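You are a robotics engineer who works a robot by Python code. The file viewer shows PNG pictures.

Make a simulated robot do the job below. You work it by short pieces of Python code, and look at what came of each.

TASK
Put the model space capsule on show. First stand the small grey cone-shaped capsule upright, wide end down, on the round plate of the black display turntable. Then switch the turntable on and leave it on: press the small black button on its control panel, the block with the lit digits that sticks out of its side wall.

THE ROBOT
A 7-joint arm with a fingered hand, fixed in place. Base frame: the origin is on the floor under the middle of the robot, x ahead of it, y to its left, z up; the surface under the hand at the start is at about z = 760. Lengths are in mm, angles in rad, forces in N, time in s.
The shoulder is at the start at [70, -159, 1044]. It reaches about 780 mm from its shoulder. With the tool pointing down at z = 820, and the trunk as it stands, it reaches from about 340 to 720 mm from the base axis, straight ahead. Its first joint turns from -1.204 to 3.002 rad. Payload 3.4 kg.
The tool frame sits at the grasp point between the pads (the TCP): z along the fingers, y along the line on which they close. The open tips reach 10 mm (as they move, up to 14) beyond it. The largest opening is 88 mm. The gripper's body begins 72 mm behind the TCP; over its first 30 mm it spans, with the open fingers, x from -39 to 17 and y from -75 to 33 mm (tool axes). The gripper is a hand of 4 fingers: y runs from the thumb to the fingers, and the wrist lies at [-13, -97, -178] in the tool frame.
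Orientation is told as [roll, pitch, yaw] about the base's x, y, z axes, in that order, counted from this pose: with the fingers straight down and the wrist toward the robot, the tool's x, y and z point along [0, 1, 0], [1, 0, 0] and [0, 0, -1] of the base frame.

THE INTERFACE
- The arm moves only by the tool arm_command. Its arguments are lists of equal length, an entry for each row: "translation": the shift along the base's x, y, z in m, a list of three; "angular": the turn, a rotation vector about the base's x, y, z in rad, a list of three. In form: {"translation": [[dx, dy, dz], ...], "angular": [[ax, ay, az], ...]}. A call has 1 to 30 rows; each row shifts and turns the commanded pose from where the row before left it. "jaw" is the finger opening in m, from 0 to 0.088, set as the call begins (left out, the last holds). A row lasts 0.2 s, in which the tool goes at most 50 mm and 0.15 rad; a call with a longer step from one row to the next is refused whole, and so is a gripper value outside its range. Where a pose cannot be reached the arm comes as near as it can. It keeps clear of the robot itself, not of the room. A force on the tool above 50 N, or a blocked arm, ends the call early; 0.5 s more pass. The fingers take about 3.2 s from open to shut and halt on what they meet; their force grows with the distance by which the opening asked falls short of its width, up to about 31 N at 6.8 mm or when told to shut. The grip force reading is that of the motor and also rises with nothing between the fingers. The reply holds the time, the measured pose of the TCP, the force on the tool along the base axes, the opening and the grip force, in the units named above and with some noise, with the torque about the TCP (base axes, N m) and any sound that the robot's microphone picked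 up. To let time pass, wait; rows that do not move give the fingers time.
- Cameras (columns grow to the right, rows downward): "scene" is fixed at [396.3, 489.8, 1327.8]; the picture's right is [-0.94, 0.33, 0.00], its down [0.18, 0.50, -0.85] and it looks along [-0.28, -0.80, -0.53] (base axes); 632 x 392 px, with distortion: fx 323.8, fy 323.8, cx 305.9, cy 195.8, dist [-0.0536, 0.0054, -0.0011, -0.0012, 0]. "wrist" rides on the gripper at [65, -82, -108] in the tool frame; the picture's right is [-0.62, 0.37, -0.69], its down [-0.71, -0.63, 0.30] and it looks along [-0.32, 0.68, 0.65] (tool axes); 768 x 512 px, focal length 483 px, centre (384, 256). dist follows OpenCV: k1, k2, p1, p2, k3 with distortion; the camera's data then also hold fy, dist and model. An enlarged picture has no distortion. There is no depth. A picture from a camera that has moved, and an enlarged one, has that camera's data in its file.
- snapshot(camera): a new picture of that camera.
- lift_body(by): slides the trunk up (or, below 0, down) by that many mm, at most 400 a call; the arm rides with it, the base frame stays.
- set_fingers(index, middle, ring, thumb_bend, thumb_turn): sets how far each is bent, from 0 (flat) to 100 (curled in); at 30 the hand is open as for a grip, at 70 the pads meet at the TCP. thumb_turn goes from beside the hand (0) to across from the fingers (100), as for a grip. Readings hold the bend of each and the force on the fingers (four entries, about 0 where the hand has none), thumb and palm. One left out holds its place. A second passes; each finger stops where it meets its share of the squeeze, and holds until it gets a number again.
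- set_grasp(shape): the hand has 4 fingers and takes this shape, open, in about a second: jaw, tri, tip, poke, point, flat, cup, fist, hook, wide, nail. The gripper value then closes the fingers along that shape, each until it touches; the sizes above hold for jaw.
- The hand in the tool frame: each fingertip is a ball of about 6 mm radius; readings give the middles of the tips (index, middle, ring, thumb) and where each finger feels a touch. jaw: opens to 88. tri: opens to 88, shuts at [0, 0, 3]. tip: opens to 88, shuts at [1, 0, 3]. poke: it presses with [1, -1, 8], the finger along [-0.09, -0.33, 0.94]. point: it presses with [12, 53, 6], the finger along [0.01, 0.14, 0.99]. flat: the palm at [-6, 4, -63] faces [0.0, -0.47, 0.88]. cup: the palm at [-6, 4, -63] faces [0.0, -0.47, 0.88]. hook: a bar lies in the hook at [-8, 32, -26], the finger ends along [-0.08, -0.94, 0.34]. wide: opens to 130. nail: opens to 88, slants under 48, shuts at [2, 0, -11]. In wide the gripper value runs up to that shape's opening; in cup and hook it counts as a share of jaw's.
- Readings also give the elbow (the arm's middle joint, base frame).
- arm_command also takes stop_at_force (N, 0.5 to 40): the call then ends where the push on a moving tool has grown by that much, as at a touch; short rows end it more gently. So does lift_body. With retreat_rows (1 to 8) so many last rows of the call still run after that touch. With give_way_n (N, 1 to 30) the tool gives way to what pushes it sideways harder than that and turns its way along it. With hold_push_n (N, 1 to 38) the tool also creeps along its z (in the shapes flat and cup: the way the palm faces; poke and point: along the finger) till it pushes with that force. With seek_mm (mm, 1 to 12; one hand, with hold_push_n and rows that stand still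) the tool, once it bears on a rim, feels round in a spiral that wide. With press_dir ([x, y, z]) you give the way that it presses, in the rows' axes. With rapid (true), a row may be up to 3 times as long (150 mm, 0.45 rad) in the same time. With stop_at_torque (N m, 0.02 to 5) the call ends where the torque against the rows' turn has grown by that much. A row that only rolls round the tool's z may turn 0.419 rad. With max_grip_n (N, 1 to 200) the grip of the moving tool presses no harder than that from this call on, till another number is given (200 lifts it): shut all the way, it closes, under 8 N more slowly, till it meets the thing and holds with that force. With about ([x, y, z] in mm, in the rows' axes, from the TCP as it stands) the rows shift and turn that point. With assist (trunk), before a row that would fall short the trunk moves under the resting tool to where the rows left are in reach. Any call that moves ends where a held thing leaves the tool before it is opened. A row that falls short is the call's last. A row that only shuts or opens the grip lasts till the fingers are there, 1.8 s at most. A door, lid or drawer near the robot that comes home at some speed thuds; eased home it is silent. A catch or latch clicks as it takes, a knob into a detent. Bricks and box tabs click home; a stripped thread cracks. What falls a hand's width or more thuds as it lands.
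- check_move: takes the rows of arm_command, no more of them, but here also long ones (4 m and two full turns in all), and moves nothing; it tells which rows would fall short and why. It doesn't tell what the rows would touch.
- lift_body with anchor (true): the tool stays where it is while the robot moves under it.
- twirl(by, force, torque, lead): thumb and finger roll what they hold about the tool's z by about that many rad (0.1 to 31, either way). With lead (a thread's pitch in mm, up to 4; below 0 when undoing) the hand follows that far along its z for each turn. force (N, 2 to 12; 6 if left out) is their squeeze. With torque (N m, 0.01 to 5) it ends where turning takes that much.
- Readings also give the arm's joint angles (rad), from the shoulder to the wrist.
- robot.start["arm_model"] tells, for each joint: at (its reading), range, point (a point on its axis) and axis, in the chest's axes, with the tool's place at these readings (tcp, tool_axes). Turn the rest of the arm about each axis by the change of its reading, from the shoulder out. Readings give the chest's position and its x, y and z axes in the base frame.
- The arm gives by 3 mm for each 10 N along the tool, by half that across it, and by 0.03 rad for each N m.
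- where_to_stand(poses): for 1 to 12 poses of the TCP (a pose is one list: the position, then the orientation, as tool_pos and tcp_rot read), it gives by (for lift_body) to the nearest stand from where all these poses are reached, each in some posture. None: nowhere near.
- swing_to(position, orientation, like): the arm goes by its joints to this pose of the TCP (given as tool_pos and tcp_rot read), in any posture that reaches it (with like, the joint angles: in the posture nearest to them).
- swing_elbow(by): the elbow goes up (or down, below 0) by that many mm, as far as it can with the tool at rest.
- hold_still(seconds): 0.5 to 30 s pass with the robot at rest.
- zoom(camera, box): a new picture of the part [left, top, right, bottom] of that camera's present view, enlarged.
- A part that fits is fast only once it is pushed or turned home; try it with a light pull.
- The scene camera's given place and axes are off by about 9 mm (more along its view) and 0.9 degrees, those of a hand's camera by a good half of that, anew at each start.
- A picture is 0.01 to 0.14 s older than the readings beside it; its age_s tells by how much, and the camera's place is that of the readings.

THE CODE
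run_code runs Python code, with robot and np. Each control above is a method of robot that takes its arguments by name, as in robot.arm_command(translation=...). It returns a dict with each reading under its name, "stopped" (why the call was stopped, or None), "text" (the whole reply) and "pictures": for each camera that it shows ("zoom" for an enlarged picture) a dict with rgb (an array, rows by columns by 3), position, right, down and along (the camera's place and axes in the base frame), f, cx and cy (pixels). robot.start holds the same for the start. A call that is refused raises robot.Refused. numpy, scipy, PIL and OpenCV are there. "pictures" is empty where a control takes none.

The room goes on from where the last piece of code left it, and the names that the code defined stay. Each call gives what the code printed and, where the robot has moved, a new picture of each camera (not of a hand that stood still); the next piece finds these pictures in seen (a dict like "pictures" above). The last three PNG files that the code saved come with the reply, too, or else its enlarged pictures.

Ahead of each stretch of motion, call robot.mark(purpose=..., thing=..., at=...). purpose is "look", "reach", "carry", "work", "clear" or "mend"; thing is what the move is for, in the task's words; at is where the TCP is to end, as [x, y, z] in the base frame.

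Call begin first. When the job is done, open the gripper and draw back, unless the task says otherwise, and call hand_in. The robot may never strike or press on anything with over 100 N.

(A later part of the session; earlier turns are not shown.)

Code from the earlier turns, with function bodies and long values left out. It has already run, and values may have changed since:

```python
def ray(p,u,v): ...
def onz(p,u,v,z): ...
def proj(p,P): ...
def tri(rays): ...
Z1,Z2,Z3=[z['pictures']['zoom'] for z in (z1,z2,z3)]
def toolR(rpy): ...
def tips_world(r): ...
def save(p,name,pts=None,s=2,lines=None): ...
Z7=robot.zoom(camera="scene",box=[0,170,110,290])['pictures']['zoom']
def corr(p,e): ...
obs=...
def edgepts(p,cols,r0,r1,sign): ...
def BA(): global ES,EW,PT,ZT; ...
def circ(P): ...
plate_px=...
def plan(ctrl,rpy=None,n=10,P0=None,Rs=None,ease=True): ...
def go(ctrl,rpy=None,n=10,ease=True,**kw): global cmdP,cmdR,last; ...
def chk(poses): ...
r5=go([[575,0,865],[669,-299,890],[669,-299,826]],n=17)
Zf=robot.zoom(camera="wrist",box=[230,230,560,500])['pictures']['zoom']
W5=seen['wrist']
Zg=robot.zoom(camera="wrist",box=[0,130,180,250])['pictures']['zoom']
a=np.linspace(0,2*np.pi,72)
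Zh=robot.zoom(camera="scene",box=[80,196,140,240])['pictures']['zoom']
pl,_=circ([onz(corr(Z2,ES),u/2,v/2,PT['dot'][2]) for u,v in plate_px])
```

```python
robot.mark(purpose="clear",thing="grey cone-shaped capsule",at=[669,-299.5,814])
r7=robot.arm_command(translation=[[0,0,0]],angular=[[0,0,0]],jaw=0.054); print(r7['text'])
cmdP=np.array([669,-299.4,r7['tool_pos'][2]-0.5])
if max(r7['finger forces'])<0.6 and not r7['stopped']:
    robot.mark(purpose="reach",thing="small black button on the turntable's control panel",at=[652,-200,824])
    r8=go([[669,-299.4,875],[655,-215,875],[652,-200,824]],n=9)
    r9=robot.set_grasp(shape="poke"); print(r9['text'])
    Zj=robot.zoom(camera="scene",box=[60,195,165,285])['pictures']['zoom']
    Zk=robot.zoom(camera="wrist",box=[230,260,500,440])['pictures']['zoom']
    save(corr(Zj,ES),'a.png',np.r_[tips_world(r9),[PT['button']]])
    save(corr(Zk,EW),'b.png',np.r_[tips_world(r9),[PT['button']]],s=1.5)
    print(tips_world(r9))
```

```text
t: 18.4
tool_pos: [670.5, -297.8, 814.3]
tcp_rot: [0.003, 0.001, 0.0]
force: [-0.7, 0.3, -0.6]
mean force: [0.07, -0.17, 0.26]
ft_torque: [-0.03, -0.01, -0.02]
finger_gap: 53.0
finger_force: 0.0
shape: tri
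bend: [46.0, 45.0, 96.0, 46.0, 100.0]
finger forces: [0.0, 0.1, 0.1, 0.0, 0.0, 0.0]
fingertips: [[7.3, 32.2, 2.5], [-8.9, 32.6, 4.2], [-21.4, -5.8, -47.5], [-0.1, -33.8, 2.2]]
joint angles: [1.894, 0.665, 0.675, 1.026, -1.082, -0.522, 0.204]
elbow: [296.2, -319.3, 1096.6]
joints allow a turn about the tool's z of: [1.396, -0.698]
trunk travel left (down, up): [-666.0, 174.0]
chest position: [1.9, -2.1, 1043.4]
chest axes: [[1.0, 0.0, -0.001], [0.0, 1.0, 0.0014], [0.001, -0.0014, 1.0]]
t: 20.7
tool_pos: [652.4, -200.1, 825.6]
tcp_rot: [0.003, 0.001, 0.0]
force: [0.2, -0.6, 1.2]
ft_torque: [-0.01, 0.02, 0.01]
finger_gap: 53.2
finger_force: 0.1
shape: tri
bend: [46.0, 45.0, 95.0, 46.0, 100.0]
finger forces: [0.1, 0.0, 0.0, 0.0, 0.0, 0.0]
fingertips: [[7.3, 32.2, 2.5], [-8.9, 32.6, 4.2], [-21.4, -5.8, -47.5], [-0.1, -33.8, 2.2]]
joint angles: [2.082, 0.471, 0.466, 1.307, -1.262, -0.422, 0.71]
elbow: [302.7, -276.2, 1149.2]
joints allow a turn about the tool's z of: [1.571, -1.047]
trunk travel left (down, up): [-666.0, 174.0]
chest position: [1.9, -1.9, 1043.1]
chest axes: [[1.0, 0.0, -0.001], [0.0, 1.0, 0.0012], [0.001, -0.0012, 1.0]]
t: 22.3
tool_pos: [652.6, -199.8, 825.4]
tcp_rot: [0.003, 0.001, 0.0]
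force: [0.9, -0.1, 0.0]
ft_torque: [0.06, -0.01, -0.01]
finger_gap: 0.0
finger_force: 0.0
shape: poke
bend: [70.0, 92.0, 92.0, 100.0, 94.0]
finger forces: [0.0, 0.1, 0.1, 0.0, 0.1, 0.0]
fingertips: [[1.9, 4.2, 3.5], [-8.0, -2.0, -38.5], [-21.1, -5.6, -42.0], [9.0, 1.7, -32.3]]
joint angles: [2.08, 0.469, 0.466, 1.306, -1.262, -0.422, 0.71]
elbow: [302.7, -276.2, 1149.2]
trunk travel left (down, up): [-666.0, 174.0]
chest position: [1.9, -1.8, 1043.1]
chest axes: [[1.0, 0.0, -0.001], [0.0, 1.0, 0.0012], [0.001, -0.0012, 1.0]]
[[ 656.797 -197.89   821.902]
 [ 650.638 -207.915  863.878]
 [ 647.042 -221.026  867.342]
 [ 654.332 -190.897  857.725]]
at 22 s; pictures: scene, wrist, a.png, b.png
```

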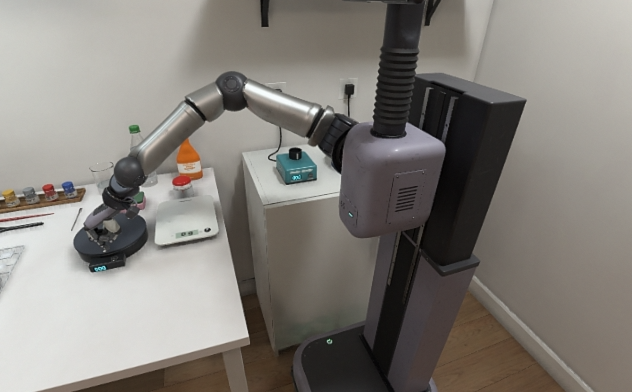

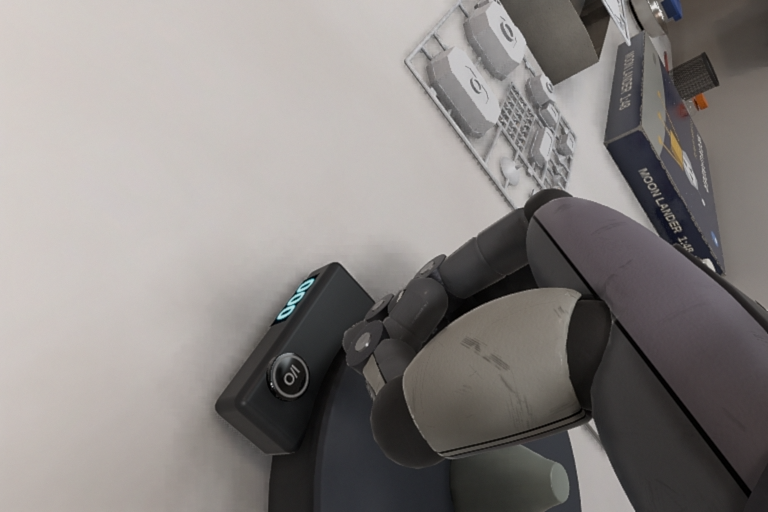

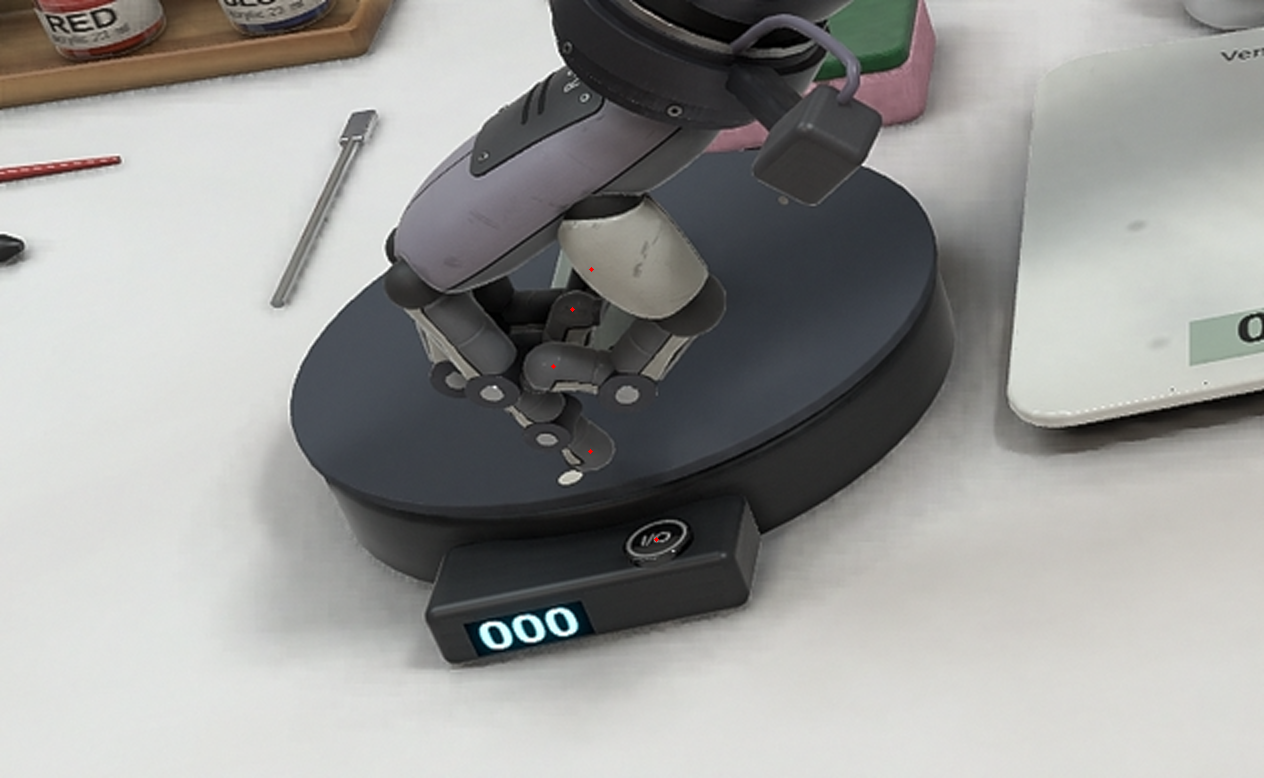

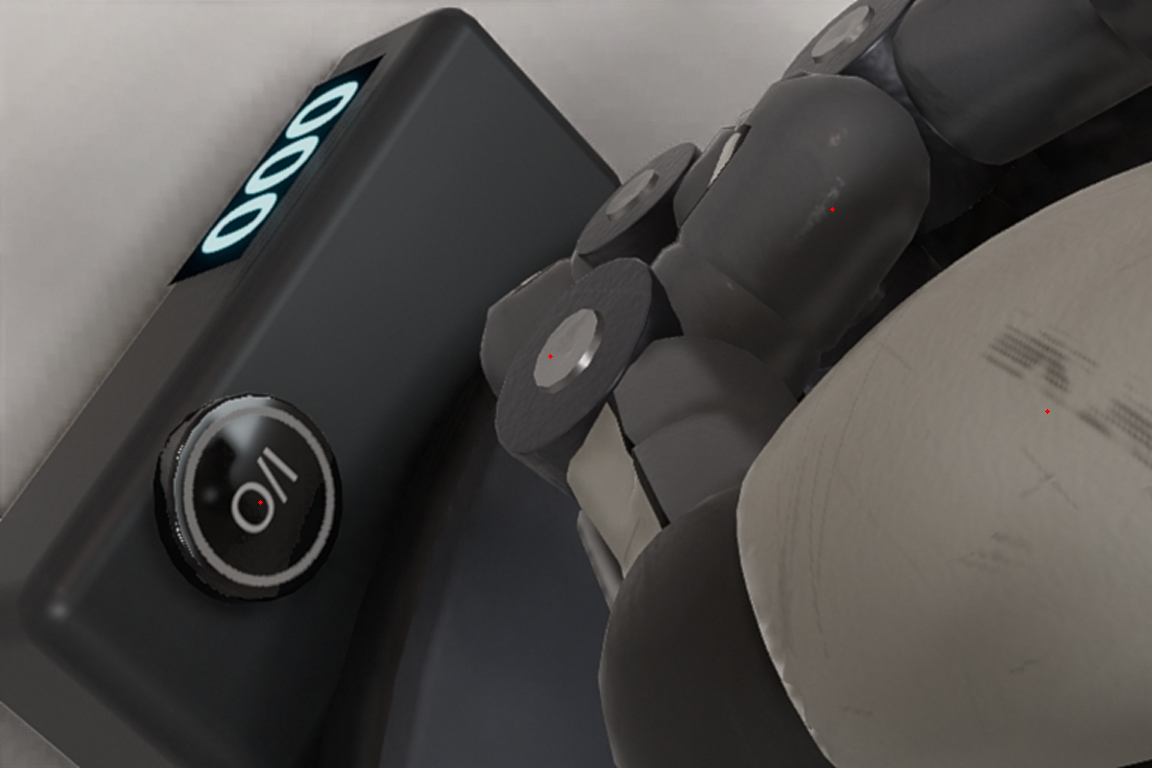

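```python
robot.mark(purpose="work",thing="small black button on the turntable's control panel",at=[646.5,-201.3,791])
rows,P,_=plan([[646.5,-201.3,812],[646.5,-201.3,797]],n=6,ease=False)
T=rows['translation']+[[0,0,-0.0012]]*10+[[0,0,0.008],[0,0.001,0.014],[-0.001,0.003,0.014]]
r10=robot.arm_command(translation=T,angular=[[0,0,0]]*len(T),stop_at_force=7,retreat_rows=3); print(r10['text'])
cmdP=np.array(r10['tool_pos'],float)
Zl=robot.zoom(camera="scene",box=[60,195,165,285])['pictures']['zoom']
```

```text
t: 27.2
tool_pos: [647.0, -196.3, 825.5]
tcp_rot: [0.003, 0.001, 0.0]
force: [-0.2, 0.4, 0.7]
ft_torque: [0.02, -0.03, -0.03]
finger_gap: 0.0
finger_force: 0.1
shape: poke
bend: [71.0, 93.0, 95.0, 100.0, 100.0]
finger forces: [0.1, 0.0, 0.0, 0.0, 0.0, 0.1]
fingertips: [[2.0, 1.8, 3.1], [-8.5, -2.7, -39.2], [-21.9, -6.2, -47.2], [5.7, -3.2, -34.3]]
joint angles: [2.119, 0.45, 0.419, 1.351, -1.258, -0.394, 0.747]
elbow: [304.9, -271.3, 1155.4]
joints allow a turn about the tool's z of: [1.571, -1.222]
a touch in row 16; it went on from row 17
trunk travel left (down, up): [-666.0, 174.0]
chest position: [1.9, -1.8, 1043.0]
chest axes: [[1.0, 0.0, -0.001], [0.0, 1.0, 0.0012], [0.001, -0.0012, 1.0]]
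heard: click
at 27 s; pictures: scene, wrist, 059_zoom.png
```

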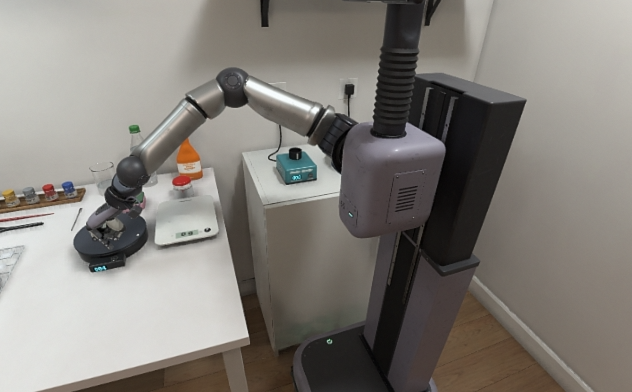

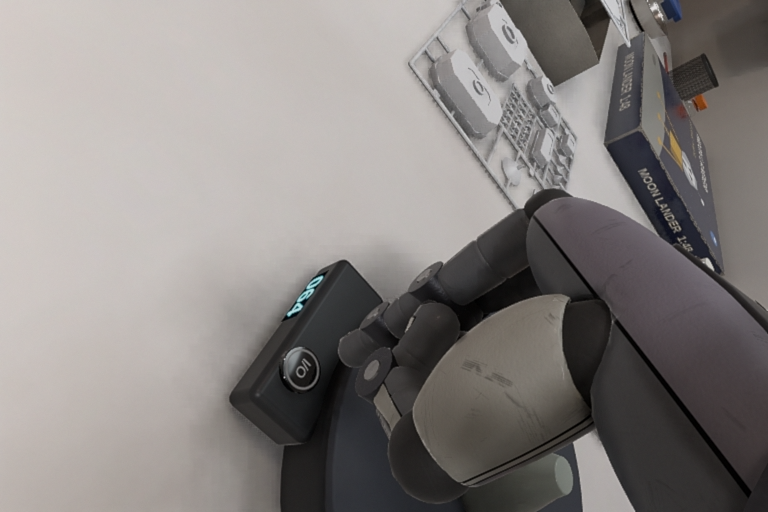

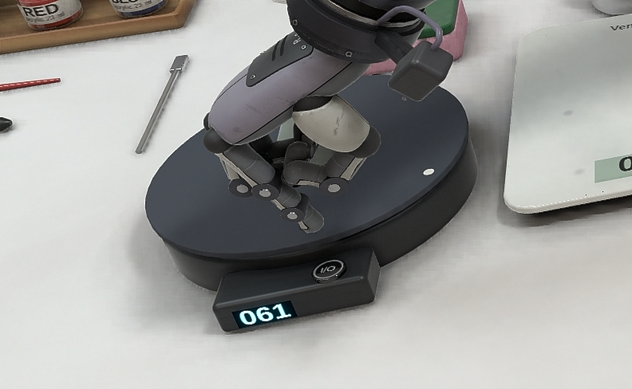

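```python
robot.mark(purpose="clear",thing="display turntable",at=[540,-130,920])
r11=go([[640,-185,880],[540,-130,920]],n=7,jaw=0.088)
if r11['finger_gap']<80:
    r12=robot.set_grasp(shape="jaw"); print(r12['text'])
Zm=robot.zoom(camera="scene",box=[60,200,165,285])['pictures']['zoom']
print(robot.hold_still(seconds=2)['text'])
Zn=robot.zoom(camera="scene",box=[60,200,165,285])['pictures']['zoom']
```

```text
t: 29.6
tool_pos: [538.5, -130.3, 922.3]
tcp_rot: [0.003, 0.001, 0.0]
force: [-0.2, -0.3, -0.5]
ft_torque: [-0.02, 0.0, 0.0]
finger_gap: 0.0
finger_force: 0.1
shape: poke
bend: [71.0, 93.0, 95.0, 100.0, 100.0]
finger forces: [0.0, 0.1, 0.0, 0.1, 0.0, 0.0]
fingertips: [[1.9, -0.6, 3.0], [-8.5, -2.7, -39.2], [-21.9, -6.2, -47.2], [5.7, -3.2, -34.3]]
joint angles: [2.644, 0.353, 0.302, 1.916, -1.361, -0.429, 1.147]
elbow: [218.4, -246.5, 1263.5]
joints allow a turn about the tool's z of: [2.793, -2.618]
trunk travel left (down, up): [-666.0, 174.0]
chest position: [1.6, -1.7, 1043.1]
chest axes: [[1.0, 0.0, -0.0006], [0.0, 1.0, 0.0011], [0.0006, -0.0011, 1.0]]
t: 30.6
tool_pos: [538.3, -130.0, 922.8]
tcp_rot: [0.003, 0.001, 0.0]
force: [-0.1, 0.4, -0.2]
ft_torque: [0.01, 0.01, 0.0]
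finger_gap: 79.9
finger_force: 0.0
shape: jaw
bend: [32.0, 36.0, 36.0, 34.0, 98.0]
finger forces: [0.0, 0.1, 0.0, 0.1, 0.1, 0.0]
fingertips: [[5.7, 48.3, 2.7], [-8.6, 43.2, 4.4], [-23.0, 43.7, 0.4], [0.2, -46.9, 2.0]]
joint angles: [2.644, 0.354, 0.305, 1.916, -1.358, -0.433, 1.141]
elbow: [218.6, -250.5, 1264.4]
trunk travel left (down, up): [-666.0, 174.0]
chest position: [0.6, -1.8, 1042.7]
chest axes: [[1.0, 0.0, -0.0006], [0.0, 1.0, 0.001], [0.0006, -0.001, 1.0]]
t: 32.9
tool_pos: [538.3, -131.3, 921.5]
tcp_rot: [0.003, 0.001, 0.0]
force: [0.5, 1.7, -0.2]
mean force: [-0.09, 0.16, -0.02]
ft_torque: [0.0, 0.01, -0.04]
finger_gap: 82.6
finger_force: 0.1
shape: jaw
bend: [30.0, 30.0, 29.0, 34.0, 97.0]
finger forces: [0.0, 0.0, 0.1, 0.0, 0.0, 0.1]
fingertips: [[5.4, 49.4, 1.3], [-9.4, 50.2, 2.6], [-23.4, 51.7, 0.8], [-0.7, -50.3, -0.3]]
joint angles: [2.644, 0.354, 0.305, 1.916, -1.358, -0.433, 1.143]
elbow: [218.6, -250.5, 1264.4]
trunk travel left (down, up): [-666.0, 174.0]
chest position: [0.6, -1.8, 1042.7]
chest axes: [[1.0, 0.0, -0.0006], [0.0, 1.0, 0.001], [0.0006, -0.001, 1.0]]
at 33 s; pictures: scene, wrist, 063_zoom.png, 065_zoom.png
```

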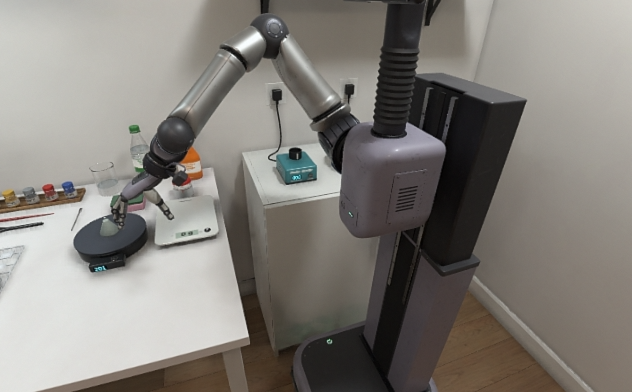

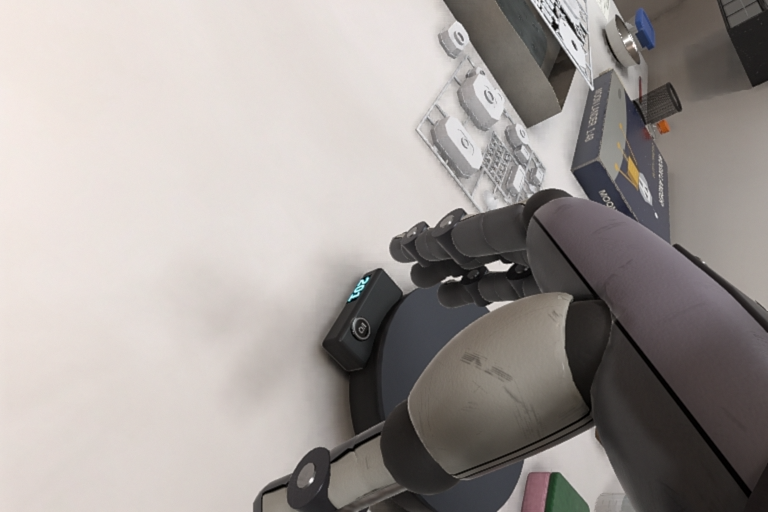

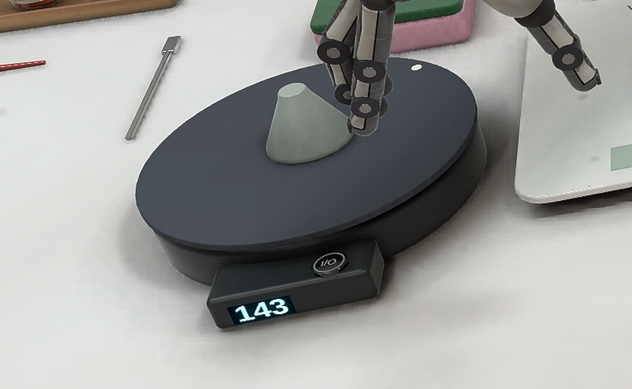

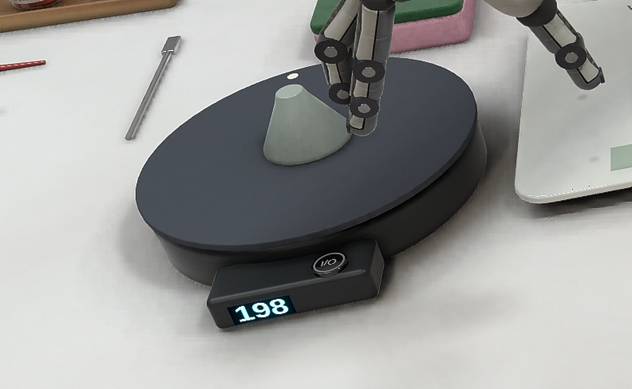

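Request:
hand_in()

```text
Handed in.
```

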